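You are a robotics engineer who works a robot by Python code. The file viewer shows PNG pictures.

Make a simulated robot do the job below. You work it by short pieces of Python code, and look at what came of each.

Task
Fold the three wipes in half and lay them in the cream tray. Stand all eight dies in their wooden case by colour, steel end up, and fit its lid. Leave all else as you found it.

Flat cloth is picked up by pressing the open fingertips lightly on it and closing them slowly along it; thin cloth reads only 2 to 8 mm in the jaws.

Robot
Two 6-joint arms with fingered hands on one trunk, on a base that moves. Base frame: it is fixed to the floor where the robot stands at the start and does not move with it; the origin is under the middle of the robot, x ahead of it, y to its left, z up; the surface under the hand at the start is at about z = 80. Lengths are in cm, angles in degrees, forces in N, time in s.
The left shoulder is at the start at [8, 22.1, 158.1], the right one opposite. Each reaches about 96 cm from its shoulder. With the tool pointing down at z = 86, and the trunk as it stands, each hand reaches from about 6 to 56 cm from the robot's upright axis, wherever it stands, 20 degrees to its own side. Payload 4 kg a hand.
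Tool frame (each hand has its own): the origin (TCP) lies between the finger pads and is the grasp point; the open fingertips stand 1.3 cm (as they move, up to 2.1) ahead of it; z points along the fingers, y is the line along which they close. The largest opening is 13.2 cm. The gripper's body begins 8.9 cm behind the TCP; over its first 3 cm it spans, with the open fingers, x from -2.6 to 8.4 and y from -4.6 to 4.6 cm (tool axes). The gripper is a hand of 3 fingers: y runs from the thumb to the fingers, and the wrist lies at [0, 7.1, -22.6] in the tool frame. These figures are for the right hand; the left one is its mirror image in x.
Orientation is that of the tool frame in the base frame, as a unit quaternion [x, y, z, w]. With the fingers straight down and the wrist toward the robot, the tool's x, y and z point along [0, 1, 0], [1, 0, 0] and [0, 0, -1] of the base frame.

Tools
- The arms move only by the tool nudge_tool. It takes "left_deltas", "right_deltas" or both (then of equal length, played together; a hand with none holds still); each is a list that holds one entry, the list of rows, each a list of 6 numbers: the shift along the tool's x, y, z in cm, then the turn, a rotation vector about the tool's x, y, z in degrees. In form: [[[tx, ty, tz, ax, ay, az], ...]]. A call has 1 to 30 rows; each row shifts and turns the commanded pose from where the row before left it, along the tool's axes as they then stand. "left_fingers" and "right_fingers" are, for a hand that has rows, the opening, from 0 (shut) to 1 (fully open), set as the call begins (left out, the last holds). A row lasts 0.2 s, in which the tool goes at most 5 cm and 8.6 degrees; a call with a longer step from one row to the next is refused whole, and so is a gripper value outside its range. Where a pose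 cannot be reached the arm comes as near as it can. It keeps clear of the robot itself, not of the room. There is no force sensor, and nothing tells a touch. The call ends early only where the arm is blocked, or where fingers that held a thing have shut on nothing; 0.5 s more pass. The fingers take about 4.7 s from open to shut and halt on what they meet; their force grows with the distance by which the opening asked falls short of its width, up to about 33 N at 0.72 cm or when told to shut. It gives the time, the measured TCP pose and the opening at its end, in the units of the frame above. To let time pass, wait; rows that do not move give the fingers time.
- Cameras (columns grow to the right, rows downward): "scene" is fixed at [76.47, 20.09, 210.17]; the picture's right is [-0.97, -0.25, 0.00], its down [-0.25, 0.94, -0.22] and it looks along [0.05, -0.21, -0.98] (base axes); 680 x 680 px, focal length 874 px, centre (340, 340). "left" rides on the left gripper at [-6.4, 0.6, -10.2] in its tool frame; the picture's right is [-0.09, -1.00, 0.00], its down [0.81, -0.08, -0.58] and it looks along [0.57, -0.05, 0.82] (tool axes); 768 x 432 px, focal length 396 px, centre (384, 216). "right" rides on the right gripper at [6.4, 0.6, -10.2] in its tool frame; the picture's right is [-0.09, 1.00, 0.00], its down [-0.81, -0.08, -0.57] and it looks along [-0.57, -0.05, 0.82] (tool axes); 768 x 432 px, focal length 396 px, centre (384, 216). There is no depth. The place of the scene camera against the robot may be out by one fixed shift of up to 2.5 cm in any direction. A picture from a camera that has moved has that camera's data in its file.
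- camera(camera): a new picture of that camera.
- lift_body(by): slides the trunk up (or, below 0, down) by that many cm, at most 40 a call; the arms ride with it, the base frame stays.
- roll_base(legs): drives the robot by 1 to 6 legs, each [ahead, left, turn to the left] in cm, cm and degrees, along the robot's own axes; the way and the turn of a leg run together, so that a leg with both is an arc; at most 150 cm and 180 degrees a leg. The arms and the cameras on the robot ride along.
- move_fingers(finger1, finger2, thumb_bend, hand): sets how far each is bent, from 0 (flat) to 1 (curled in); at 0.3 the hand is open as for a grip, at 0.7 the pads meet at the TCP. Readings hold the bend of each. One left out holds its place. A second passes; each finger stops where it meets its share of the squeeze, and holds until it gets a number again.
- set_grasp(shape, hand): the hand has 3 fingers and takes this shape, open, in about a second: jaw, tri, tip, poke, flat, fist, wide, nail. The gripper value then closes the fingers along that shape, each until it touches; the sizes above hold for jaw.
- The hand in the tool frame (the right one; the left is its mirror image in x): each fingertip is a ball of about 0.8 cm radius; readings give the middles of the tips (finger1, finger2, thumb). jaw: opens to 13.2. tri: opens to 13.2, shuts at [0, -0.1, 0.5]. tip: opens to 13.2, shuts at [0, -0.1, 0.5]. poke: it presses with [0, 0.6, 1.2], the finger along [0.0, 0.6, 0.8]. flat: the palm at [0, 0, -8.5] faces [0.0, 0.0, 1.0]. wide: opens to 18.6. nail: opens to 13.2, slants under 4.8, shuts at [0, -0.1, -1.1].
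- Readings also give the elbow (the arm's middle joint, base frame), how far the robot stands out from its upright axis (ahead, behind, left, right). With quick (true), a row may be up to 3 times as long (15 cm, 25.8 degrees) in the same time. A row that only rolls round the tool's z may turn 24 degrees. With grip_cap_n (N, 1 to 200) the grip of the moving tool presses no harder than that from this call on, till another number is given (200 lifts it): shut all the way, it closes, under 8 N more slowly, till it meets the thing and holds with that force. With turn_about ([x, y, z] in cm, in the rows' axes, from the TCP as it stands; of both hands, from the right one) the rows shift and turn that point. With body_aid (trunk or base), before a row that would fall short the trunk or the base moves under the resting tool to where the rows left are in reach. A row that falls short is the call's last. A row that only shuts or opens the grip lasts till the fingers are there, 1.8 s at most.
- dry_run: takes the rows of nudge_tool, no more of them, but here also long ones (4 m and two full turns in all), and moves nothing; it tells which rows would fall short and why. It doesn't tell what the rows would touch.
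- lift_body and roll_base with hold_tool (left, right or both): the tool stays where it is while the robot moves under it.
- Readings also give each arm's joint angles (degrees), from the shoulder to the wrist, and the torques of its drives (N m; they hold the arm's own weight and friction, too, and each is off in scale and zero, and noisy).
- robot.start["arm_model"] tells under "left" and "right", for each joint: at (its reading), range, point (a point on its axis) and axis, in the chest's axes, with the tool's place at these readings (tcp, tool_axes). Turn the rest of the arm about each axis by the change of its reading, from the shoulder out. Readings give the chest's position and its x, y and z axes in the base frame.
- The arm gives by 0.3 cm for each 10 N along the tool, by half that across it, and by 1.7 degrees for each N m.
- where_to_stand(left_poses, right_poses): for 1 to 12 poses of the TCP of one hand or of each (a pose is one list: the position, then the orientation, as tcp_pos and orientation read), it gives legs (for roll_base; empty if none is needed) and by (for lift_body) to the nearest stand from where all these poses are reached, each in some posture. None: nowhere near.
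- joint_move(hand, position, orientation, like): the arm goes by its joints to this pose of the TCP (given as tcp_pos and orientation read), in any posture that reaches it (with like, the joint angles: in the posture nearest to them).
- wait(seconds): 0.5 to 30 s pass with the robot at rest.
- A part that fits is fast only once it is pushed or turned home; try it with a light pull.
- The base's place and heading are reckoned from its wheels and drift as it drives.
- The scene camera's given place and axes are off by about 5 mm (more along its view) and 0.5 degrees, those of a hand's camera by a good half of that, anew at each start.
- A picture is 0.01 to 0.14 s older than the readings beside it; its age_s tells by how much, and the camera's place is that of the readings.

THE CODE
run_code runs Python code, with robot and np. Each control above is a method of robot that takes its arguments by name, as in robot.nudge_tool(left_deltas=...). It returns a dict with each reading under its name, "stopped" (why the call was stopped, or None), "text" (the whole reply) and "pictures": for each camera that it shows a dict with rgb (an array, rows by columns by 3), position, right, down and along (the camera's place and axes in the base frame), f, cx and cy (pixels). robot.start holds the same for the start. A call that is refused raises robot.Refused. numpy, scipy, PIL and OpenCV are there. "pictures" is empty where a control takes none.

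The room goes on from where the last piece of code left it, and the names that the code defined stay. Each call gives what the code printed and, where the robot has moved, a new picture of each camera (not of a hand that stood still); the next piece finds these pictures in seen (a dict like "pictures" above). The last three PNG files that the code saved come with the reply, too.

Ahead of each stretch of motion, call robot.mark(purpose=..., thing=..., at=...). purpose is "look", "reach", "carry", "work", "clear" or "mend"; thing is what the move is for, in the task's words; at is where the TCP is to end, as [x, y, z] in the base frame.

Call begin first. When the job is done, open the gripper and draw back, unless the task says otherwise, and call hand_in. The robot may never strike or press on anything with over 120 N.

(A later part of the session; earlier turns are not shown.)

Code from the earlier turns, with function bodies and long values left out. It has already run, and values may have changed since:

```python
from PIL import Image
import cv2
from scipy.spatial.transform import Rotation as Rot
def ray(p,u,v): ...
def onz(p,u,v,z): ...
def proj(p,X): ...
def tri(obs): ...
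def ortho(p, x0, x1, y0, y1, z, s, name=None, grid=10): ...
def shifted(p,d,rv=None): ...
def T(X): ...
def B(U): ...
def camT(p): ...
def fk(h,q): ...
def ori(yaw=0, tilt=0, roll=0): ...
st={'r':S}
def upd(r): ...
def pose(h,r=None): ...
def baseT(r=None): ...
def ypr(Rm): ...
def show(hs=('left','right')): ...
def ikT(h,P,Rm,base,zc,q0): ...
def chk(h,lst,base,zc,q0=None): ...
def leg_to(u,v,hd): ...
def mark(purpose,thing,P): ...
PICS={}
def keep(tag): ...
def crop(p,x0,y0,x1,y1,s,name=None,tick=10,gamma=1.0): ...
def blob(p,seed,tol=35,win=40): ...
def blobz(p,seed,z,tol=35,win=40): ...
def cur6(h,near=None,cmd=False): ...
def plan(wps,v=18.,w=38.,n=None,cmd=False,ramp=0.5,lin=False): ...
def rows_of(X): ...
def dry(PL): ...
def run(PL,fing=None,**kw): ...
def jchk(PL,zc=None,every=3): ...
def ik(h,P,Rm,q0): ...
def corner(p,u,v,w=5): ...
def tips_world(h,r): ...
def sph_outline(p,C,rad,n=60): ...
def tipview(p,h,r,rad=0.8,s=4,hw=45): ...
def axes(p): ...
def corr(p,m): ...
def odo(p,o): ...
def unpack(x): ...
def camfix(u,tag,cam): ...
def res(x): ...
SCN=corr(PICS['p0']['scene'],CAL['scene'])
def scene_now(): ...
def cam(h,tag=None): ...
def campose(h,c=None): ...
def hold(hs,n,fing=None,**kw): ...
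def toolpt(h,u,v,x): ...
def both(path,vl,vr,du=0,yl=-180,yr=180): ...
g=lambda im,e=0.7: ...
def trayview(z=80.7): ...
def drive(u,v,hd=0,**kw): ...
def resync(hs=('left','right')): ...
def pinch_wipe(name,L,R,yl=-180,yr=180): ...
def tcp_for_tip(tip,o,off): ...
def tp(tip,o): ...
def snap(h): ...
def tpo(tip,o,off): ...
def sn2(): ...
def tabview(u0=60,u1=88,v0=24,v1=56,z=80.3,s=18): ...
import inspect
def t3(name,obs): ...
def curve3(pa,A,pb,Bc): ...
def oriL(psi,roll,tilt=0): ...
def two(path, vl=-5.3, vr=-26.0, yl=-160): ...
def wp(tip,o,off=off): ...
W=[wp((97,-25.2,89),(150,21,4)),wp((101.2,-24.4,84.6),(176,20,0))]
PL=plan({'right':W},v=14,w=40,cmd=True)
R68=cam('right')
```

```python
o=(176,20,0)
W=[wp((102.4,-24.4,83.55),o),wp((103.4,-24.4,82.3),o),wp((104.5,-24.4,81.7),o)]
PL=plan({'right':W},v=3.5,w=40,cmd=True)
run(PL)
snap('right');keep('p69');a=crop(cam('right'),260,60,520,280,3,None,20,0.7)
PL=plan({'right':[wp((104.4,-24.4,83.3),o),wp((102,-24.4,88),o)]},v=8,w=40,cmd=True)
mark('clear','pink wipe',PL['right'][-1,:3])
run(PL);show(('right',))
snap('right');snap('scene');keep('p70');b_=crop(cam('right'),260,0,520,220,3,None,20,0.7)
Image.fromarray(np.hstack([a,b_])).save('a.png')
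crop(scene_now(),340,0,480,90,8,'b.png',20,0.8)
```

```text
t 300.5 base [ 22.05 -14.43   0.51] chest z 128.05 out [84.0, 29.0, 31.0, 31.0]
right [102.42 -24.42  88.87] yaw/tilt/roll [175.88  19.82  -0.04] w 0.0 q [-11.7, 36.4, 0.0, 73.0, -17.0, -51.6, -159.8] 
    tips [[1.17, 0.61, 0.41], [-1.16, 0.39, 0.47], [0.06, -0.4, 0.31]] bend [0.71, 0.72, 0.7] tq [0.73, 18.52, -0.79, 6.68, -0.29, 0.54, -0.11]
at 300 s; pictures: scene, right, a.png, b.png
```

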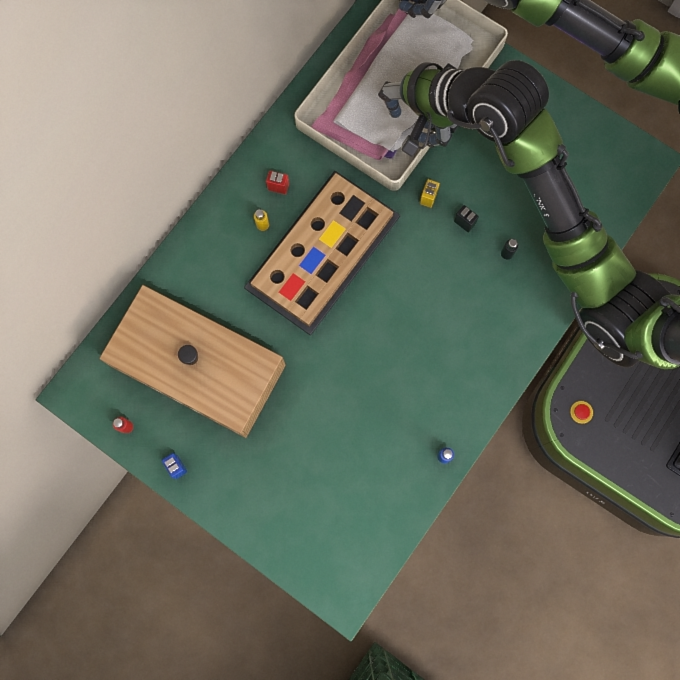

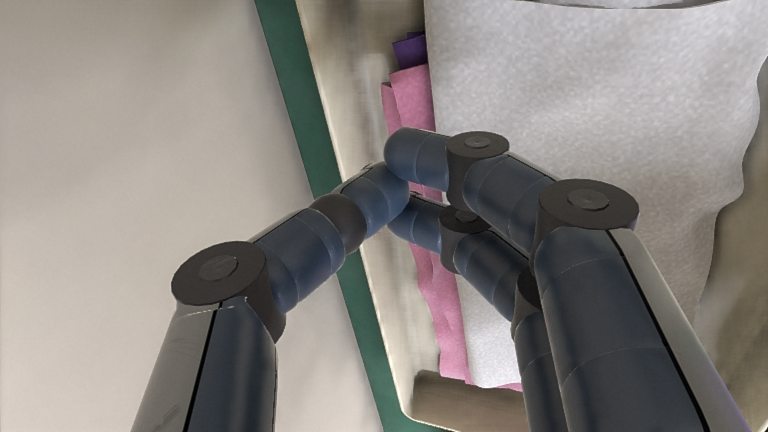

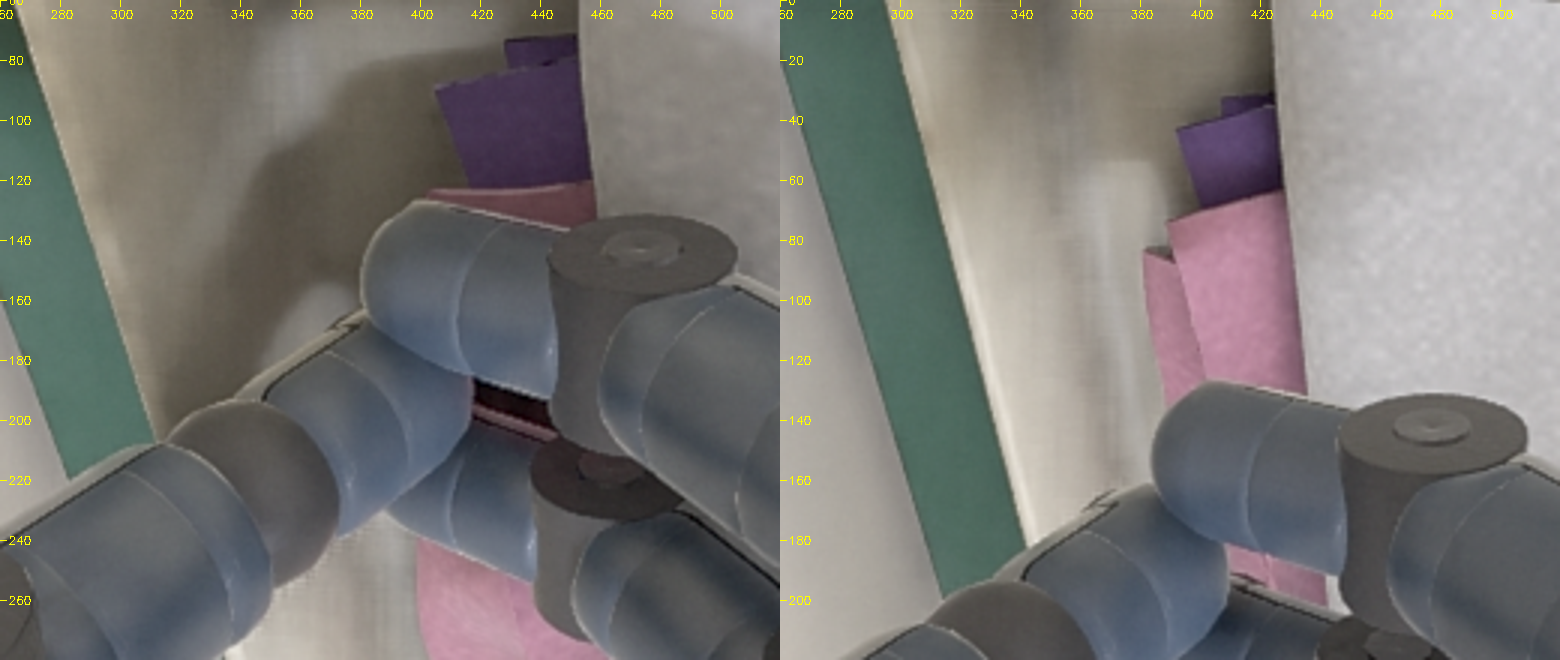

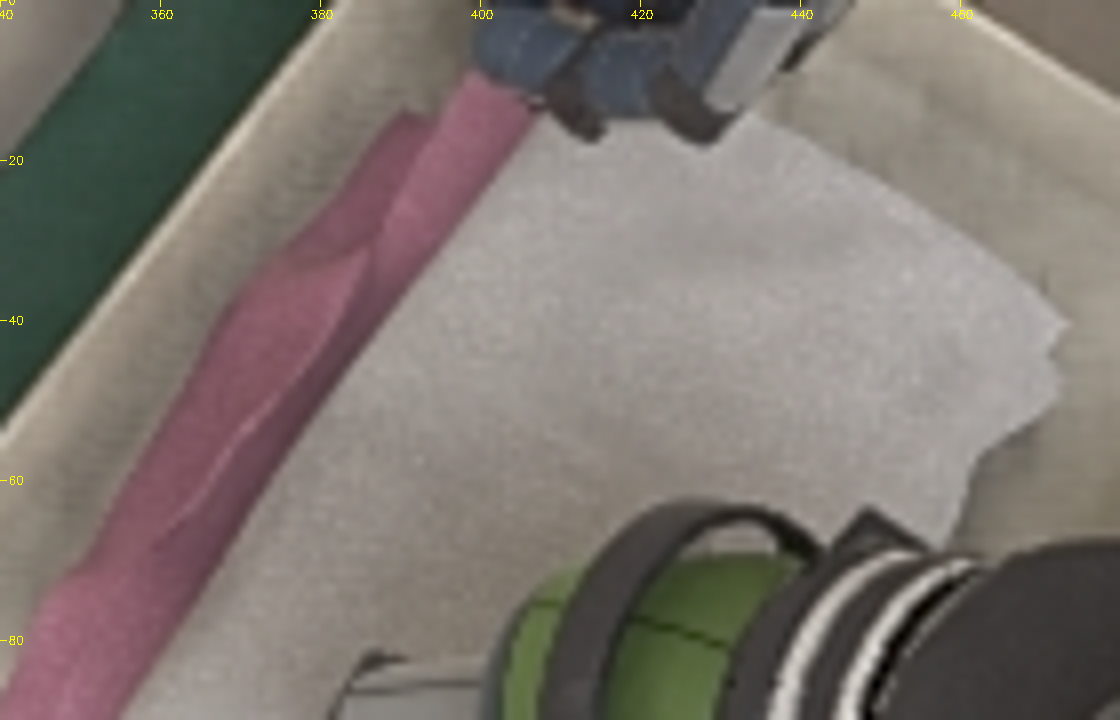

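```python
show()
def scn(tag):
    q=dict(SCN);q['rgb']=PICS[tag]['scene']['rgb'];return q
A=ortho(scn('p67'),82,112,-36,6,84,14,None,2);Bm=ortho(scn('p70'),82,112,-36,6,84,14,None,2)
Image.fromarray(np.hstack([A,Bm])).save('a.png')
ga=cv2.cvtColor(scn('p67')['rgb'],cv2.COLOR_RGB2GRAY).astype(np.float32);gb=cv2.cvtColor(scn('p70')['rgb'],cv2.COLOR_RGB2GRAY).astype(np.float32)
for nm,(x0,y0,x1,y1) in dict(nearleft=(380,165,412,196),farleft=(288,100,312,135),nearright=(496,22,516,55),case=(250,260,330,335)).items():
    res=cv2.matchTemplate(gb[y0-6:y1+6,x0-6:x1+6],ga[y0:y1,x0:x1],cv2.TM_CCOEFF_NORMED);j,i=np.unravel_index(res.argmax(),res.shape);print(nm,i-6,j-6,res.max())
ortho(scene_now(),52,114,-12,62,84.8,14,'c.png',5)
```

```text
t 300.5 base [ 22.05 -14.43   0.51] chest z 128.05 out [84.0, 29.0, 31.0, 31.0]
left [89.4  -5.34 94.  ] yaw/tilt/roll [-174.91   14.94   -3.05] w 3.17 q [-15.7, 24.9, 0.0, 104.1, -14.3, -75.7, -161.1] 
    tips [[-1.19, 2.35, 0.51], [1.24, 2.43, 0.51], [-0.01, -2.45, 0.43]] bend [0.6, 0.6, 0.61] tq [1.42, 21.04, -0.02, 4.07, -0.03, 0.45, 0.01]
right [102.42 -24.42  88.87] yaw/tilt/roll [175.88  19.82  -0.04] w 0.0 q [-11.7, 36.4, 0.0, 73.0, -17.0, -51.6, -159.8] 
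    tips [[1.17, 0.61, 0.41], [-1.16, 0.39, 0.47], [0.06, -0.4, 0.31]] bend [0.71, 0.72, 0.7] tq [0.73, 18.52, -0.79, 6.68, -0.29, 0.54, -0.11]
nearleft 0 -1 0.9859943
farleft -1 0 0.9900969
nearright 0 -6 0.59575975
case 0 0 0.9995343
at 300 s; pictures: a.png, c.png
```

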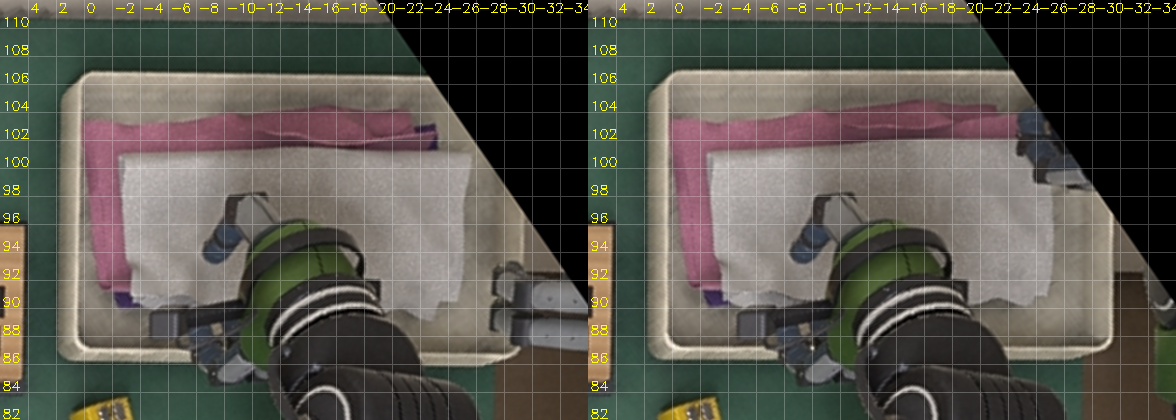

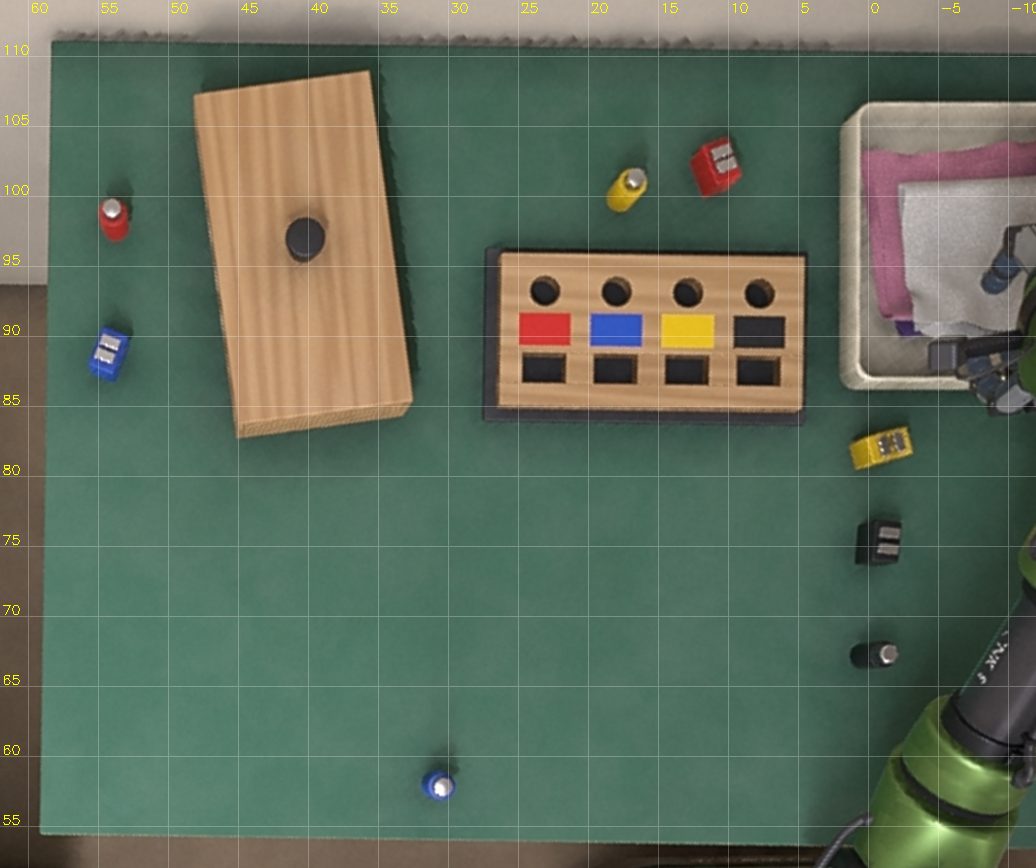

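```python
R49=cam('right','p49');R56=cam('right','p56');R57=cam('right','p57');R47=cam('right','p47');R50=cam('right','p50')
a=crop(R49,505,295,585,375,7,None,10,0.8);b_=crop(R57,675,18,755,98,7,None,10,0.8)
c=crop(R56,665,225,745,305,7,None,10,0.5);d=crop(R56,365,345,445,425,7,None,10,0.7)
Image.fromarray(np.vstack([np.hstack([a,b_]),np.hstack([c,d])])).save('a.png')
crop(R57,535,95,690,250,7,'b.png',10,0.7)
crop(R50,370,285,550,400,6,'c.png',10,0.7)
```

```text
at 300 s; pictures: a.png, b.png, c.png
```

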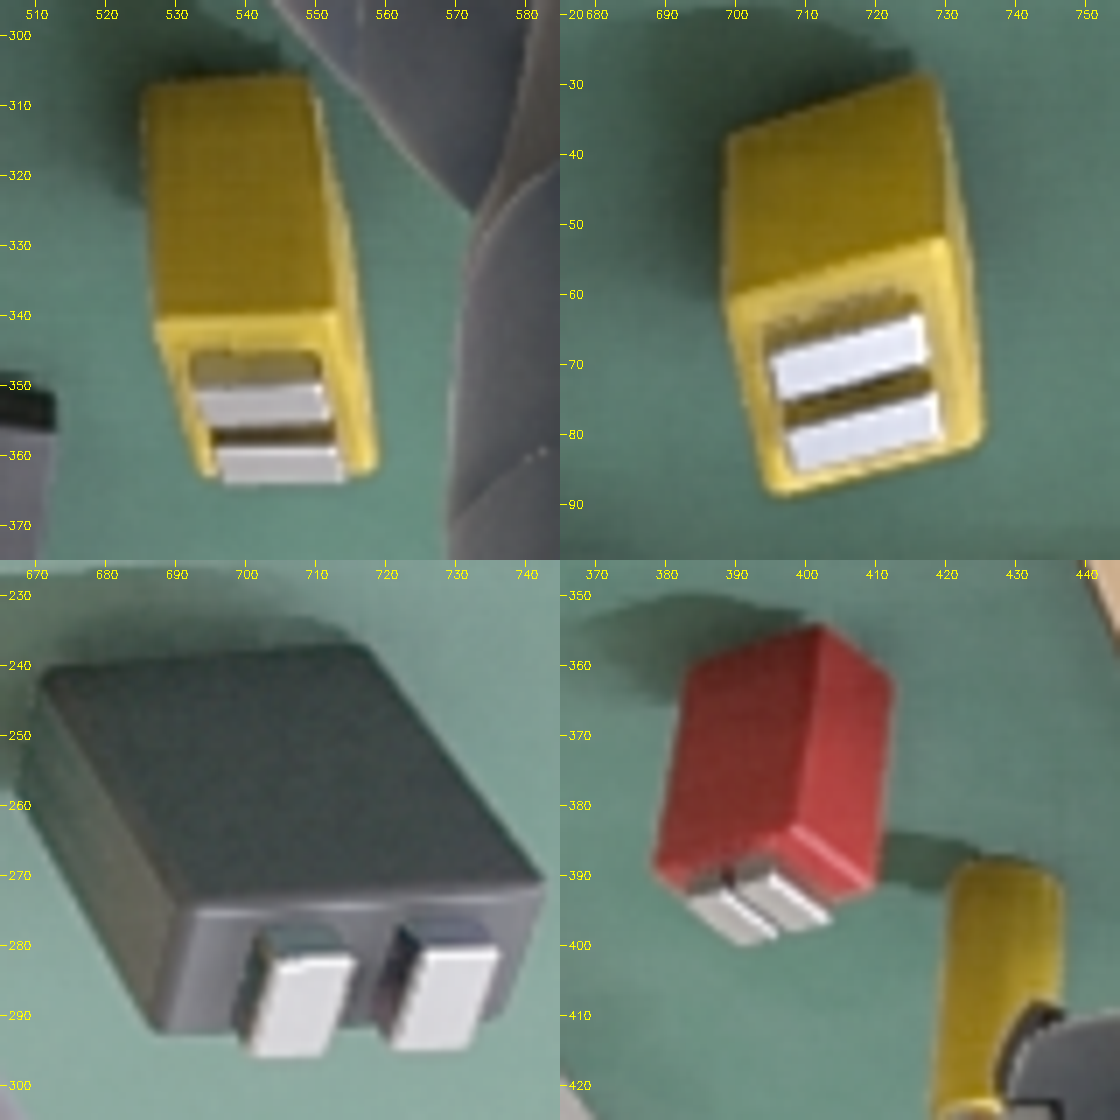

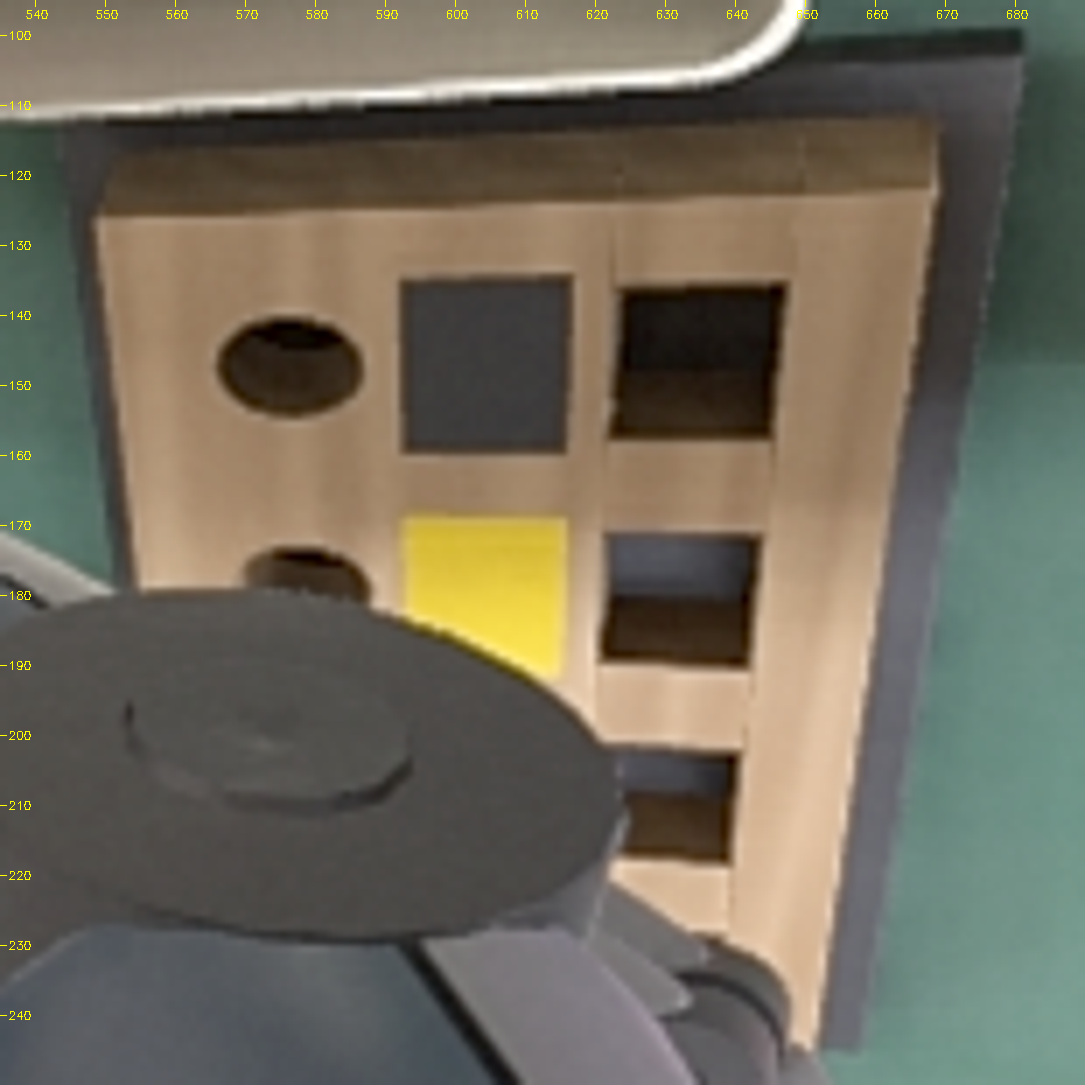

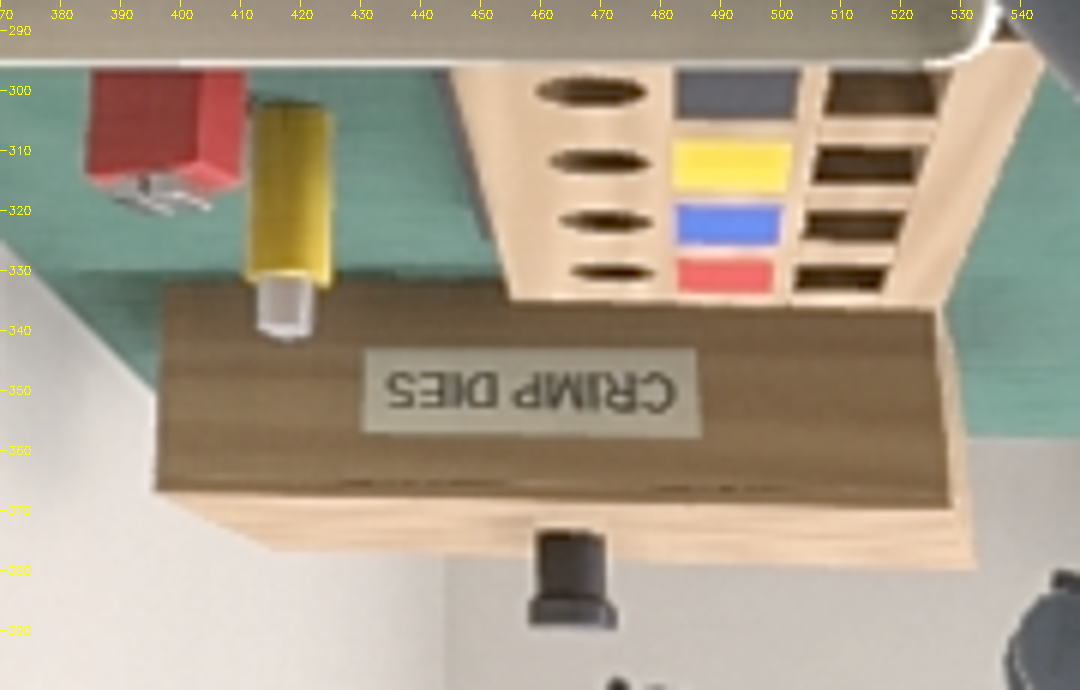

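```python
from scipy.optimize import least_squares
from scipy.ndimage import map_coordinates, gaussian_filter
def box_edges(c,yaw,L,W,z0,z1,camp,tiltR=None,inner=True,rad=0.0):
    """visible edges of an upright box (long side L at angle yaw from u); list of (A,B)"""
    Rz=Rot.from_euler('z',yaw,degrees=True).as_matrix()
    if tiltR is not None:Rz=tiltR@Rz
    o=np.array([c[0],c[1],z0]);h=np.array([L/2,W/2,(z1-z0)/2]);m=o+Rz@np.array([0,0,h[2]])
    cl=Rz.T@(camp-m);E=[]
    for ax in range(3):
        i,j=[k for k in range(3) if k!=ax]
        for si in (-1,1):
            for sj in (-1,1):
                vi=si*cl[i]>h[i];vj=sj*cl[j]>h[j]
                if (vi!=vj) or (inner and vi and vj):
                    a=np.zeros(3);a[i]=si*h[i];a[j]=sj*h[j];b=a.copy();a[ax]=-h[ax];b[ax]=h[ax]
                    E.append((m+Rz@a,m+Rz@b))
    return E
def samp(E,n=7,lo=0.15):
    t=np.linspace(lo,1-lo,n)[:,None];P=[];D=[]
    for a,b in E:P.append(a+(b-a)*t);D.append(np.tile((b-a)/np.linalg.norm(b-a),(n,1)))
    return np.vstack(P),np.vstack(D)
def edge_search(p,P,D,k=3.0):
    if '_f' not in p or p.get('_id')!=id(p['rgb']):
        p['_f']=gaussian_filter((p['rgb']/255.),(0.6,0.6,0));p['_id']=id(p['rgb'])
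    x=proj(p,P);t=proj(p,P+0.01*D)-x;t/=np.linalg.norm(t,axis=1,keepdims=True);nrm=np.stack([-t[:,1],t[:,0]],1)
    s=np.arange(-k,k+.01,0.25);acc=0
    for q in (-1,0,1):
        X=x[:,None]+nrm[:,None]*s[None,:,None]+t[:,None]*q-0.5
        acc=acc+np.stack([map_coordinates(p['_f'][...,c],[X[...,1],X[...,0]],order=1,mode='nearest') for c in range(3)],-1)/3
    G=np.linalg.norm(np.gradient(acc,0.25,axis=1),axis=-1);G=gaussian_filter(G,(0,1.5))
    i=G.argmax(1);g_=G.max(1);H,Wd=p['rgb'].shape[:2]
    ok=(i>0)&(i<len(s)-1)&(x[:,0]>3)&(x[:,0]<Wd-3)&(x[:,1]>3)&(x[:,1]<H-3)
    return x+nrm*s[i][:,None],nrm,g_*ok
def efit(fun,x0,views,free=None,ks=(4,2.5,1.5),gmin=0.012,mask=None,verbose=True):
    """fun(x,p)->(P,D); views: list of cams"""
    x=np.array(x0,float);free=list(range(len(x))) if free is None else free
    for k in ks:
        obs=[]
        for p in views:
            P,D=fun(x,p);y,nrm,g_=edge_search(p,P,D,k);w=(g_>gmin)*np.minimum(1,g_/0.04)
            if mask is not None:w=w*mask(p,y)
            obs.append((p,y,nrm,w))
        def res(z):
            xx=x.copy();xx[free]=z;out=[]
            for p,y,nrm,w in obs:
                P,_=fun(xx,p)
                if len(P)!=len(y):out.append(np.full(len(y),3.0)*w);continue
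                out.append(((proj(p,P)-y)*nrm).sum(1)*w)
            return np.concatenate(out+[0.02*(z-np.array(x0,float)[free])])
        r=least_squares(res,x[free],loss='soft_l1',f_scale=0.4);x[free]=r.x
    n=sum((o[3]>0).sum() for o in obs)
    if verbose:print('fit',np.round(x,3),'n',n,'rms %.2f'%np.sqrt((r.fun**2).sum()/max(n,1)))
    return x
def overlay(p,P,s=6,pad=14,gamma=0.7,size=None):
    x=proj(p,P);H,Wd=p['rgb'].shape[:2]
    x0,y0=np.maximum(0,np.floor(x.min(0)-pad)).astype(int);x1,y1=np.minimum([Wd,H],np.ceil(x.max(0)+pad)).astype(int)
    if size:s=max(1,int(size/max(x1-x0,y1-y0)))
    im=crop(p,x0,y0,x1,y1,s,None,10 if s>3 else 20,gamma).copy()
    for a in x:cv2.circle(im,(int((a[0]-x0)*s),int((a[1]-y0)*s)),2,(255,0,255),-1)
    return im
def sheet(ims,name,cols=3):
    h=max(i.shape[0] for i in ims);w=max(i.shape[1] for i in ims);rows=-(-len(ims)//cols);S=np.zeros((rows*h,min(cols,len(ims))*w,3),np.uint8)
    for k,i in enumerate(ims):S[k//cols*h:k//cols*h+i.shape[0],k%cols*w:k%cols*w+i.shape[1]]=i
    Image.fromarray(S).save(name)
def fbox(x,p): return samp(box_edges(x[:2],x[2],x[3],x[4],x[5],x[6],p['position']))
for nm,a,b2 in [('t1',(527,340.5),(699,61)),('t2',(553,340),(730,52)),('t3',(559,363),(735.5,81)),('t4',(533.5,363),(705,89)),('b1',(525,307),(698.5,37.5)),('b2',(549.5,305.5),(728,28.5))]:
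    t3(nm,[(R49,*a),(R57,*b2)])
print([np.round(onz(R56,*a,80.1),2) for a in [(671,240.5),(717,236.5),(667,258)]],[np.round(onz(R56,*a,84.1),2) for a in [(692,274.5),(743,271),(687,292.5),(736,291)]])
```

```text
t1 [83.98 -3.43 83.68] [0.02 0.02]
t2 [82.14 -3.99 83.79] [0.01 0.01]
t3 [81.41 -1.33 83.88] [0.01 0.01]
t4 [83.27 -0.67 83.72] [0.01 0.01]
b1 [84.02 -3.5  80.25] [0. 0.]
b2 [82.13 -3.93 80.23] [0.02 0.02]
[array([77.07, -2.95, 80.1 ]), array([74.21, -2.7 , 80.1 ]), array([77.27, -1.16, 80.1 ])] [array([77.3 , -3.56, 84.1 ]), array([74.54, -3.34, 84.1 ]), array([77.48, -1.81, 84.1 ]), array([74.7 , -1.45, 84.1 ])]
at 300 s; pictures: none, as the robot has not moved
```

```python
R55=cam('right','p55');L67=cam('left','p67');L63=cam('left','p63')
xy=efit(fbox,[82.7,-2.35,105,2.85,1.92,80.2,83.77],[R49,R57,R47])
xb=efit(fbox,[75.75,-1.95,5,2.85,1.92,80.2,83.77],[R56],free=[0,1,2,3,4,6])
xr=efit(fbox,[102.7,10,20,2.85,1.92,80.2,83.77],[R56,R49],free=[0,1,2],ks=(7,5,3,1.5))
ims=[overlay(p,fbox(xy,p)[0],size=370) for p in (R49,R57,R47)]+[overlay(R56,fbox(xb,R56)[0],size=370,gamma=0.5)]+[overlay(p,fbox(xr,p)[0],size=370) for p in (R56,R49)]
sheet(ims,'a.png')
print([np.round(onz(R57,*a,82.65),2) for a in [(623.5,136),(647.7,135.2),(645.3,157.5),(622,157.8),(566,147.3),(586.7,147.3),(576,140),(576.5,154.5),(548.7,125.8),(669,121.7)]])
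for nm,a,b2 in [('blk corner',(548.7,125.8),(389.5,360.5)),('blk corner2',(669,121.7),(503,376))]: t3(nm,[(R57,*a),(R49,*b2)])
crop(R49,370,335,530,432,7,'b.png',10,0.7)
```

```text
fit [ 82.69  -2.38 105.06   2.93   1.98  80.3   83.81] n 129 rms 0.33
fit [75.79 -2.02 -3.19  2.89  1.86 80.2  83.71] n 54 rms 0.37
fit [103.19   9.78  19.4    2.85   1.92  80.2   83.77] n 92 rms 0.36
[array([89.25,  5.16, 82.65]), array([87.14,  5.16, 82.65]), array([87.21,  8.26, 82.65]), array([89.36,  8.28, 82.65]), array([94.93,  6.57, 82.65]), array([92.79,  6.64, 82.65]), array([93.82,  5.52, 82.65]), array([93.9 ,  7.71, 82.65]), array([96.47,  3.32, 82.65]), array([85.49,  3.55, 82.65])]
blk corner [96.38  3.23 82.77] [0.06 0.06]
blk corner2 [85.5   3.75 82.41] [0.02 0.02]
at 300 s; pictures: a.png, b.png
```

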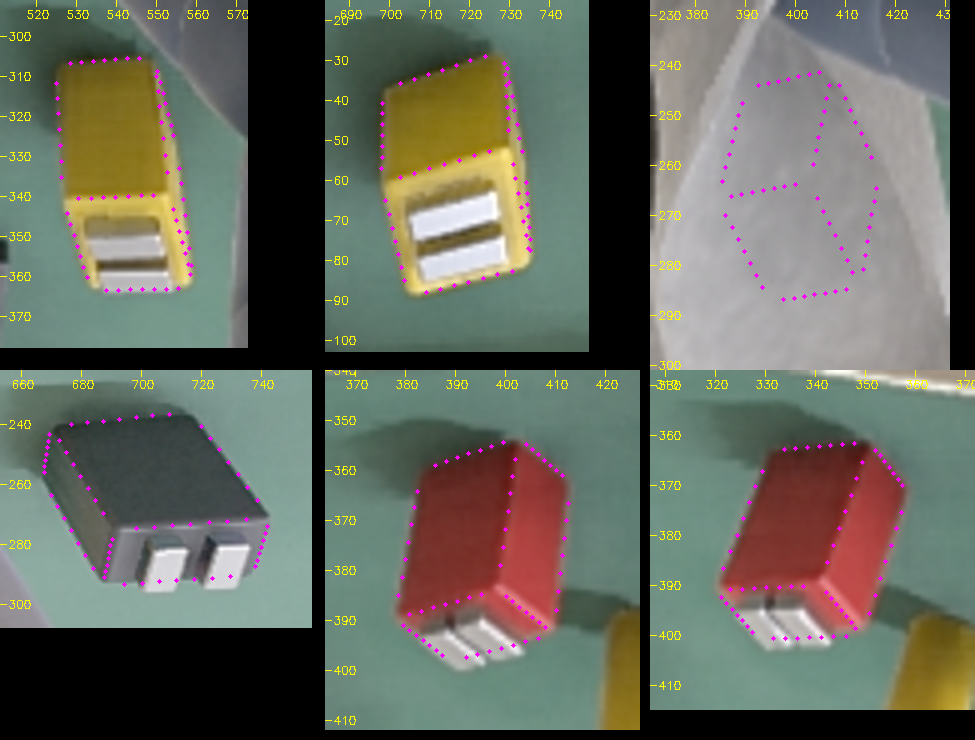

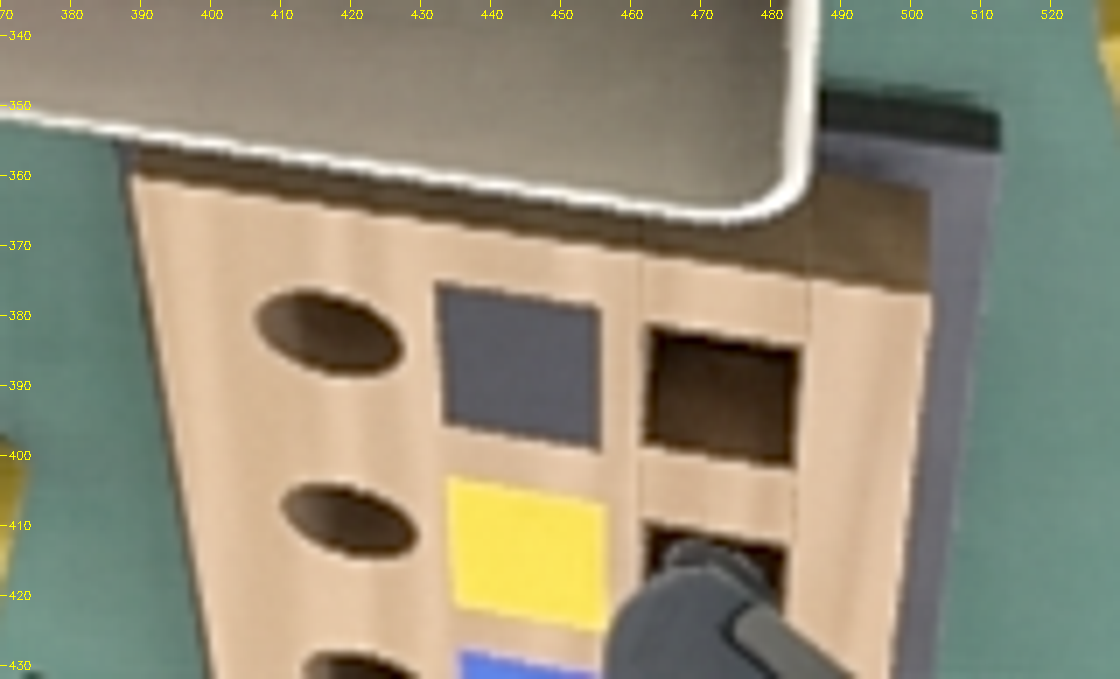

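```python
for bs,zc in [((22,15,0),128.05),((24,16,0),128.05)]:
    print('--- base',bs,zc)
    chk('left',[((88.3,11.9,84.3),(-181,0,0)),((88.3,17.1,84.3),(-181,0,0)),((88.3,22.3,84.3),(-181,0,0)),((93.9,22.3,84.3),(-180,0,0)),((99,54,83.6),(-140,0,0)),((99,54,83.6),(-160,0,0)),((89,54.7,83.6),(-105,0,0)),((57.7,30.2,83.6),(-170,0,0)),((57.7,30.2,92),(-170,0,0)),((101,16.7,83.6),(-180,0,0)),((95,40,90),(-180,0,0)),((95,40,90),(-90,0,0)),((91,15,97),(-180,0,0))],bs,zc)
    chk('right',[((75.8,-2,83.6),(87,0,0)),((75.8,-2,93),(87,0,0)),((88.3,6.7,84.3),(179,0,0)),((67.2,-1.4,83.6),(165,0,0)),((93.9,6.6,84.3),(180,0,0)),((103.2,9.8,83.6),(109.4,0,0)),((103.2,9.8,90),(109.4,0,0)),((101,16.7,83.6),(180,0,0)),((88.3,22.3,84.3),(179,0,0))],bs,zc)
```

```text
--- base (22, 15, 0) 128.05
left (88.3, 11.9, 84.3) (-181, 0, 0) err 0.00 [ -26.   32.    0.   78.  -16.  -74. -155.] elbow [50. 27. 99.]
left (88.3, 17.1, 84.3) (-181, 0, 0) err 0.00 [ -21.   29.    0.   84.  -13.  -75. -161.] elbow [50. 29. 97.]
left (88.3, 22.3, 84.3) (-181, 0, 0) err 0.00 [ -16.   27.    0.   88.  -10.  -76. -166.] elbow [49. 32. 96.]
left (93.9, 22.3, 84.3) (-180, 0, 0) err 0.00 [ -15.   35.    0.   73.  -10.  -70. -165.] elbow [ 53.  31. 100.]
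left (99, 54, 83.6) (-140, 0, 0) err 0.00 [  11.   47.    0.   51.  -20.  -63. -148.] elbow [ 59.  43. 105.]
left (99, 54, 83.6) (-160, 0, 0) err 0.05 [  13.   45.    0.   54.   -5.  -60. -172.] elbow [ 58.  44. 104.]
left (89, 54.7, 83.6) (-105, 0, 0) err 0.00 [  11.   34.    0.   74.  -35.  -89. -121.] elbow [53. 42. 99.]
left (57.7, 30.2, 83.6) (-170, 0, 0) err 0.00 [ -22.  -20.    0.  142.  -20.  -87. -153.] elbow [21. 41. 91.]
left (57.7, 30.2, 92) (-170, 0, 0) err 1.63 [ -22.   -6.    0.  147.  -22. -107. -161.] elbow [29. 37. 90.]
left (101, 16.7, 83.6) (-180, 0, 0) err 0.00 [ -18.   54.    0.   38.  -14.  -54. -158.] elbow [ 60.  27. 109.]
left (95, 40, 90) (-180, 0, 0) err 1.75 [  4.  37.   0.  80.   5. -77. 172.] elbow [ 55.  39. 100.]
left (95, 40, 90) (-90, 0, 0) err 0.00 [  -4.   49.    0.   57.  -42. -105.  -98.] elbow [ 60.  35. 107.]
left (91, 15, 97) (-180, 0, 0) err 0.00 [ -22.   42.    0.   84.  -14.  -88. -162.] elbow [ 55.  26. 103.]
right (75.8, -2, 83.6) (87, 0, 0) err 2.78 [ -15.   15.    0.  102.  -45. -115.  -96.] elbow [42. -4. 93.]
right (75.8, -2, 93) (87, 0, 0) err 6.33 [ -16.   17.    0.  113.  -52. -115. -108.] elbow [43. -3. 93.]
right (88.3, 6.7, 84.3) (179, 0, 0) err 0.00 [ -15.   26.    0.   88.  -11.  -76. -165.] elbow [49. -2. 96.]
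right (67.2, -1.4, 83.6) (165, 0, 0) err 0.00 [ -14.   -5.    0.  129.  -18.  -88. -156.] elbow [30. -7. 90.]
right (93.9, 6.6, 84.3) (180, 0, 0) err 0.00 [ -14.   35.    0.   74.   -9.  -70. -166.] elbow [ 53.  -1. 100.]
right (103.2, 9.8, 83.6) (109.4, 0, 0) err 3.56 [-18.  67.   0.  12. -41. -74. -81.] elbow [ 64.   4. 117.]
right (103.2, 9.8, 90) (109.4, 0, 0) err 2.49 [-18.  72.   0.  12. -40. -80. -85.] elbow [ 64.   5. 120.]
right (101, 16.7, 83.6) (180, 0, 0) err 0.00 [ -20.   58.    0.   30.  -17.  -51. -153.] elbow [ 61.   5. 112.]
right (88.3, 22.3, 84.3) (179, 0, 0) err 0.00 [ -30.   36.    0.   72.  -20.  -74. -149.] elbow [ 51.   6. 100.]
--- base (24, 16, 0) 128.05
left (88.3, 11.9, 84.3) (-181, 0, 0) err 0.00 [ -28.   30.    0.   82.  -17.  -76. -154.] elbow [51. 28. 98.]
left (88.3, 17.1, 84.3) (-181, 0, 0) err 0.00 [ -23.   27.    0.   87.  -14.  -77. -159.] elbow [50. 30. 96.]
left (88.3, 22.3, 84.3) (-181, 0, 0) err 0.00 [ -18.   24.    0.   92.  -11.  -78. -165.] elbow [49. 32. 96.]
left (93.9, 22.3, 84.3) (-180, 0, 0) err 0.00 [ -16.   32.    0.   78.  -11.  -72. -164.] elbow [54. 32. 99.]
left (99, 54, 83.6) (-140, 0, 0) err 0.00 [  10.   42.    0.   60.  -20.  -67. -149.] elbow [ 59.  43. 103.]
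left (99, 54, 83.6) (-160, 0, 0) err 0.01 [  13.   41.    0.   63.   -5.  -64. -172.] elbow [ 58.  44. 102.]
left (89, 54.7, 83.6) (-105, 0, 0) err 0.00 [  10.   30.    0.   80.  -36.  -91. -122.] elbow [53. 42. 98.]
left (57.7, 30.2, 83.6) (-170, 0, 0) err 0.00 [ -27.  -22.    0.  143.  -22.  -88. -149.] elbow [22. 43. 92.]
left (57.7, 30.2, 92) (-170, 0, 0) err 2.52 [ -27.   -7.    0.  147.  -26. -110. -158.] elbow [31. 38. 90.]
left (101, 16.7, 83.6) (-180, 0, 0) err 0.00 [ -19.   49.    0.   47.  -14.  -59. -158.] elbow [ 61.  28. 106.]
left (95, 40, 90) (-180, 0, 0) err 2.08 [  3.  34.   0.  86.   5. -80. 172.] elbow [55. 39. 99.]
left (95, 40, 90) (-90, 0, 0) err 0.00 [  -5.   45.    0.   64.  -42. -108. -100.] elbow [ 61.  36. 105.]
left (91, 15, 97) (-180, 0, 0) err 0.00 [ -24.   40.    0.   87.  -15.  -90. -161.] elbow [ 56.  27. 102.]
right (75.8, -2, 83.6) (87, 0, 0) err 2.94 [ -14.   11.    0.  107.  -45. -115.  -98.] elbow [42. -3. 92.]
right (75.8, -2, 93) (87, 0, 0) err 6.50 [ -15.   13.    0.  118.  -52. -115. -109.] elbow [44. -3. 93.]
right (88.3, 6.7, 84.3) (179, 0, 0) err 0.00 [ -15.   23.    0.   93.  -10.  -78. -166.] elbow [49. -1. 95.]
right (67.2, -1.4, 83.6) (165, 0, 0) err 0.00 [ -13.   -9.    0.  132.  -18.  -88. -157.] elbow [30. -6. 90.]
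right (93.9, 6.6, 84.3) (180, 0, 0) err 0.00 [ -13.   31.    0.   80.   -9.  -73. -167.] elbow [54. -1. 98.]
right (103.2, 9.8, 83.6) (109.4, 0, 0) err 2.14 [-18.  67.   0.  12. -41. -77. -82.] elbow [ 66.   5. 117.]
right (103.2, 9.8, 90) (109.4, 0, 0) err 1.06 [-18.  72.   0.  12. -40. -83. -86.] elbow [ 66.   5. 120.]
right (101, 16.7, 83.6) (180, 0, 0) err 0.00 [ -20.   50.    0.   45.  -15.  -58. -156.] elbow [ 61.   5. 107.]
right (88.3, 22.3, 84.3) (179, 0, 0) err 0.00 [ -30.   32.    0.   79.  -20.  -76. -150.] elbow [52.  6. 98.]
at 300 s; pictures: none, as the robot has not moved
```

```python
def oy(yaw,lean,h):
    """upright grip with closing axis level; lean>0 tips the fingers away from the camera side"""
    R=ori(yaw,0,0)@Rot.from_euler('y',(-lean if h=='right' else lean),degrees=True).as_matrix()
    e=np.array(ypr(R));e[0]+=360*np.round((yaw-e[0])/360);return e
bs=(22,15,0)
for ln in (12,18):
    print('lean',ln,oy(87,ln,'right'),oy(179,ln,'right'))
    chk('right',[((75.8,-2,83.6),oy(87,ln,'right')),((75.8,-2,90),oy(87,ln,'right')),((76,-2,93),oy(100,ln,'right')),((88.3,6.7,84.3),oy(179,ln,'right')),((103.2,9.8,83.6),oy(109.4,ln,'right')),((103.2,9.8,89),oy(109.4,ln,'right')),((88.3,22.3,84.3),oy(179,ln,'right'))],bs,128.05)
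```

```text
lean 12 [86.93 11.98 -0.64] [179.02   0.21  12.  ]
right (75.8, -2, 83.6) [86.93 11.98 -0.64] err 0.22 [ -17.   11.    0.  108.  -47. -115.  -89.] elbow [40. -4. 92.]
right (75.8, -2, 90) [86.93 11.98 -0.64] err 2.58 [ -17.   13.    0.  116.  -50. -115.  -96.] elbow [41. -4. 92.]
right (76, -2, 93) [100.22  11.82   2.11] err 1.12 [ -16.   15.    0.  120.  -47. -115. -110.] elbow [43. -3. 93.]
right (88.3, 6.7, 84.3) [179.02   0.21  12.  ] err 0.00 [ -10.   24.    0.   90.    2.  -74. -164.] elbow [48. -4. 96.]
right (103.2, 9.8, 83.6) [109.8   11.31   4.04] err 0.68 [-18.  66.   0.  12. -42. -70. -75.] elbow [ 63.   4. 117.]
right (103.2, 9.8, 89) [109.8   11.31   4.04] err 0.00 [-18.  64.   0.  25. -40. -80. -83.] elbow [ 63.   4. 115.]
right (88.3, 22.3, 84.3) [179.02   0.21  12.  ] err 0.00 [ -26.   32.    0.   78.   -9.  -70. -149.] elbow [50.  3. 98.]
lean 18 [86.85 17.97 -0.97] [179.05   0.31  18.  ]
right (75.8, -2, 83.6) [86.85 17.97 -0.97] err 0.00 [ -18.    8.    0.  111.  -47. -112.  -84.] elbow [38. -4. 92.]
right (75.8, -2, 90) [86.85 17.97 -0.97] err 1.20 [ -18.   11.    0.  118.  -50. -115.  -92.] elbow [40. -4. 92.]
right (76, -2, 93) [100.5   17.72   3.23] err 0.00 [ -16.   14.    0.  122.  -47. -114. -106.] elbow [42. -4. 93.]
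right (88.3, 6.7, 84.3) [179.05   0.31  18.  ] err 0.00 [  -8.   24.    0.   91.    8.  -72. -164.] elbow [48. -5. 95.]
right (103.2, 9.8, 83.6) [110.32  16.95   6.16] err 0.00 [-18.  56.   0.  31. -42. -74. -77.] elbow [ 61.   3. 111.]
right (103.2, 9.8, 89) [110.32  16.95   6.16] err 0.00 [-18.  55.   0.  43. -40. -82. -84.] elbow [ 61.   3. 110.]
right (88.3, 22.3, 84.3) [179.05   0.31  18.  ] err 0.00 [ -24.   30.    0.   80.   -3.  -67. -148.] elbow [50.  2. 98.]
at 300 s; pictures: none, as the robot has not moved
```

```python
for bs,zc in [((24,15,0),133),((24,17,0),134)]:
    print('---',bs,zc)
    chk('right',[((75.8,-2,83.6),oy(87,12,'right')),((75.8,-2,88),oy(87,12,'right')),((88.3,6.7,84.3),oy(179,12,'right')),((103.2,9.8,83.6),oy(109.4,15,'right')),((103.2,9.8,83.6),oy(109.4,20,'right')),((101,16.7,83.6),(180,0,0)),((67.2,-1.4,83.6),(165,0,0))],bs,zc)
    chk('left',[((101,16.7,83.6),(-180,0,0)),((99,54,83.6),(-140,0,0)),((89,54.7,83.6),(-105,0,0)),((57.7,30.2,83.6),(-170,0,0)),((57.7,30.2,89),(-170,0,0)),((95,40,90),(-84,0,0)),((95,40,96),(-84,0,0))],bs,zc)
```

```text
--- (24, 15, 0) 133
right (75.8, -2, 83.6) [86.93 11.98 -0.64] err 0.00 [ -18.    6.    0.  106.  -45. -111.  -83.] elbow [39. -5. 96.]
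right (75.8, -2, 88) [86.93 11.98 -0.64] err 0.39 [ -17.    8.    0.  111.  -47. -115.  -88.] elbow [40. -4. 96.]
right (88.3, 6.7, 84.3) [179.02   0.21  12.  ] err 0.00 [ -11.   19.    0.   90.    2.  -68. -164.] elbow [47. -4. 99.]
right (103.2, 9.8, 83.6) [110.03  14.13   5.09] err 0.00 [-19.  59.   0.  18. -43. -69. -72.] elbow [ 64.   4. 117.]
right (103.2, 9.8, 83.6) [110.54  18.82   6.89] err 0.00 [-19.  49.   0.  36. -42. -71. -74.] elbow [ 61.   3. 112.]
right (101, 16.7, 83.6) (180, 0, 0) err 0.00 [ -21.   53.    0.   31.  -18.  -47. -151.] elbow [ 62.   5. 114.]
right (67.2, -1.4, 83.6) (165, 0, 0) err 0.00 [ -15.  -11.    0.  126.  -19.  -79. -153.] elbow [28. -8. 96.]
left (101, 16.7, 83.6) (-180, 0, 0) err 0.00 [ -18.   49.    0.   39.  -15.  -51. -156.] elbow [ 61.  27. 111.]
left (99, 54, 83.6) (-140, 0, 0) err 0.00 [  11.   42.    0.   51.  -21.  -59. -146.] elbow [ 59.  43. 108.]
left (89, 54.7, 83.6) (-105, 0, 0) err 0.00 [  11.   29.    0.   74.  -35.  -84. -119.] elbow [ 53.  41. 102.]
left (57.7, 30.2, 83.6) (-170, 0, 0) err 0.00 [ -24.  -26.    0.  137.  -22.  -77. -148.] elbow [19. 43. 98.]
left (57.7, 30.2, 89) (-170, 0, 0) err 0.00 [ -24.  -23.    0.  145.  -21.  -87. -152.] elbow [21. 42. 97.]
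left (95, 40, 90) (-84, 0, 0) err 0.00 [  -4.   45.    0.   57.  -41. -106.  -91.] elbow [ 61.  35. 109.]
left (95, 40, 96) (-84, 0, 0) err 0.00 [  -4.   47.    0.   63.  -43. -112.  -96.] elbow [ 62.  35. 110.]
--- (24, 17, 0) 134
right (75.8, -2, 83.6) [86.93 11.98 -0.64] err 0.00 [ -15.    5.    0.  106.  -44. -108.  -83.] elbow [38. -3. 97.]
right (75.8, -2, 88) [86.93 11.98 -0.64] err 0.00 [ -15.    7.    0.  111.  -46. -113.  -89.] elbow [40. -3. 97.]
right (88.3, 6.7, 84.3) [179.02   0.21  12.  ] err 0.00 [  -8.   19.    0.   89.    3.  -67. -166.] elbow [ 47.  -3. 100.]
right (103.2, 9.8, 83.6) [110.03  14.13   5.09] err 0.00 [-17.  56.   0.  22. -43. -68. -74.] elbow [ 63.   5. 116.]
right (103.2, 9.8, 83.6) [110.54  18.82   6.89] err 0.00 [-17.  48.   0.  37. -42. -70. -75.] elbow [ 60.   4. 112.]
right (101, 16.7, 83.6) (180, 0, 0) err 0.00 [ -19.   51.    0.   33.  -17.  -47. -153.] elbow [ 61.   5. 114.]
right (67.2, -1.4, 83.6) (165, 0, 0) err 0.00 [ -11.  -13.    0.  125.  -17.  -77. -155.] elbow [27. -6. 97.]
left (101, 16.7, 83.6) (-180, 0, 0) err 0.00 [ -20.   52.    0.   31.  -18.  -46. -152.] elbow [ 62.  28. 114.]
left (99, 54, 83.6) (-140, 0, 0) err 0.00 [  10.   42.    0.   51.  -22.  -59. -144.] elbow [ 59.  44. 109.]
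left (89, 54.7, 83.6) (-105, 0, 0) err 0.00 [   9.   28.    0.   74.  -36.  -85. -116.] elbow [ 52.  42. 103.]
left (57.7, 30.2, 83.6) (-170, 0, 0) err 0.00 [ -29.  -25.    0.  135.  -24.  -78. -143.] elbow [21. 45. 98.]
left (57.7, 30.2, 89) (-170, 0, 0) err 0.00 [ -29.  -22.    0.  142.  -24.  -88. -147.] elbow [22. 44. 98.]
left (95, 40, 90) (-84, 0, 0) err 0.00 [  -6.   45.    0.   55.  -41. -105.  -88.] elbow [ 61.  36. 110.]
left (95, 40, 96) (-84, 0, 0) err 0.00 [  -6.   47.    0.   62.  -43. -112.  -94.] elbow [ 61.  36. 111.]
at 300 s; pictures: none, as the robot has not moved
```

```python
ZTB=80.2;OB=(2.9,1.9,3.55)
def gpose(P,e,G=(0,-0.04,0.45)): return tuple(np.r_[np.array(P)-ori(*e)@np.array(G),e])
eY=(-165,0,0)
WL=[(85.5,-3.5,91,-170,7,-1),gpose((82.69,-2.38,86.6),eY)]
WR=[(92,-29,92,150,18,0),(74,-35,88,108,12,3)]
PL=plan({'left':WL,'right':WR},v=16,w=38,cmd=True);jchk(PL);print(len(PL['left']))
tx=robot.dry_run(right_deltas=[rows_of(PL['right'])],left_deltas=[rows_of(PL['left'])])['text'];print(tx)
if 'every row' in tx:
    mark('reach','yellow oblong die',(82.7,-2.4,83.55))
    run(PL,fing={'left':0.205,'right':0.25},grip_cap_n=10);show()
    snap('left');keep('p71');Lc=cam('left')
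    x=efit(fbox,[82.69,-2.38,105,*OB[:2],ZTB,ZTB+OB[2]],[Lc],free=[0,1,2])
    sheet([overlay(Lc,fbox(x,Lc)[0],size=700)],'a.png')
```

```text
left max err 0.00 min [ -16.   20.    0.  103.  -19.  -88. -161.] max [ -15.   25.    0.  105.  -14.  -76. -155.] step [0. 1. 0. 0. 1. 2. 1.]
right max err 0.00 min [ -12.    7.    0.   73.  -41. -107. -160.] max [ -10.   36.    0.  122.  -17.  -51. -113.] step [1. 3. 0. 7. 3. 6. 5.]
14
every row is in reach
left fingertips at the last pose, as now bent (base frame): [[74.3, -29.7, 86.6], [74.0, -32.1, 86.6], [79.0, -31.4, 86.7]]
right fingertips at the last pose, as now bent (base frame): [[56.1, -57.9, 87.6], [58.5, -58.2, 88.0], [57.2, -58.9, 87.9]]
t 303.5 base [ 22.06 -14.42   0.51] chest z 128.05 out [67.0, 29.0, 31.0, 30.0]
left [82.62 -2.55 87.1 ] yaw/tilt/roll [-165.11   -0.05    0.15] w 2.78 q [-15.5, 20.3, 0.0, 103.0, -18.8, -87.3, -155.5] 
    tips [[-1.21, 2.16, 0.49], [1.25, 2.17, 0.47], [0.03, -2.21, 0.39]] bend [0.62, 0.62, 0.62] tq [1.43, 18.91, 0.04, 4.47, -0.15, 0.18, -0.01]
right [ 74.02 -34.97  88.27] yaw/tilt/roll [107.84  12.09   2.99] w 3.26 q [-10.4, 7.4, 0.0, 122.4, -41.2, -106.8, -112.6] 
    tips [[1.12, 2.51, 0.67], [-1.2, 2.49, 0.63], [0.03, -2.57, 0.43]] bend [0.6, 0.6, 0.6] tq [0.42, 9.05, -0.36, 5.06, -0.41, 0.28, 0.01]
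fit [ 82.72  -2.35 105.     2.9    1.9   80.2   83.75] n 9 rms 0.90
at 304 s; pictures: scene, right, left, a.png
```

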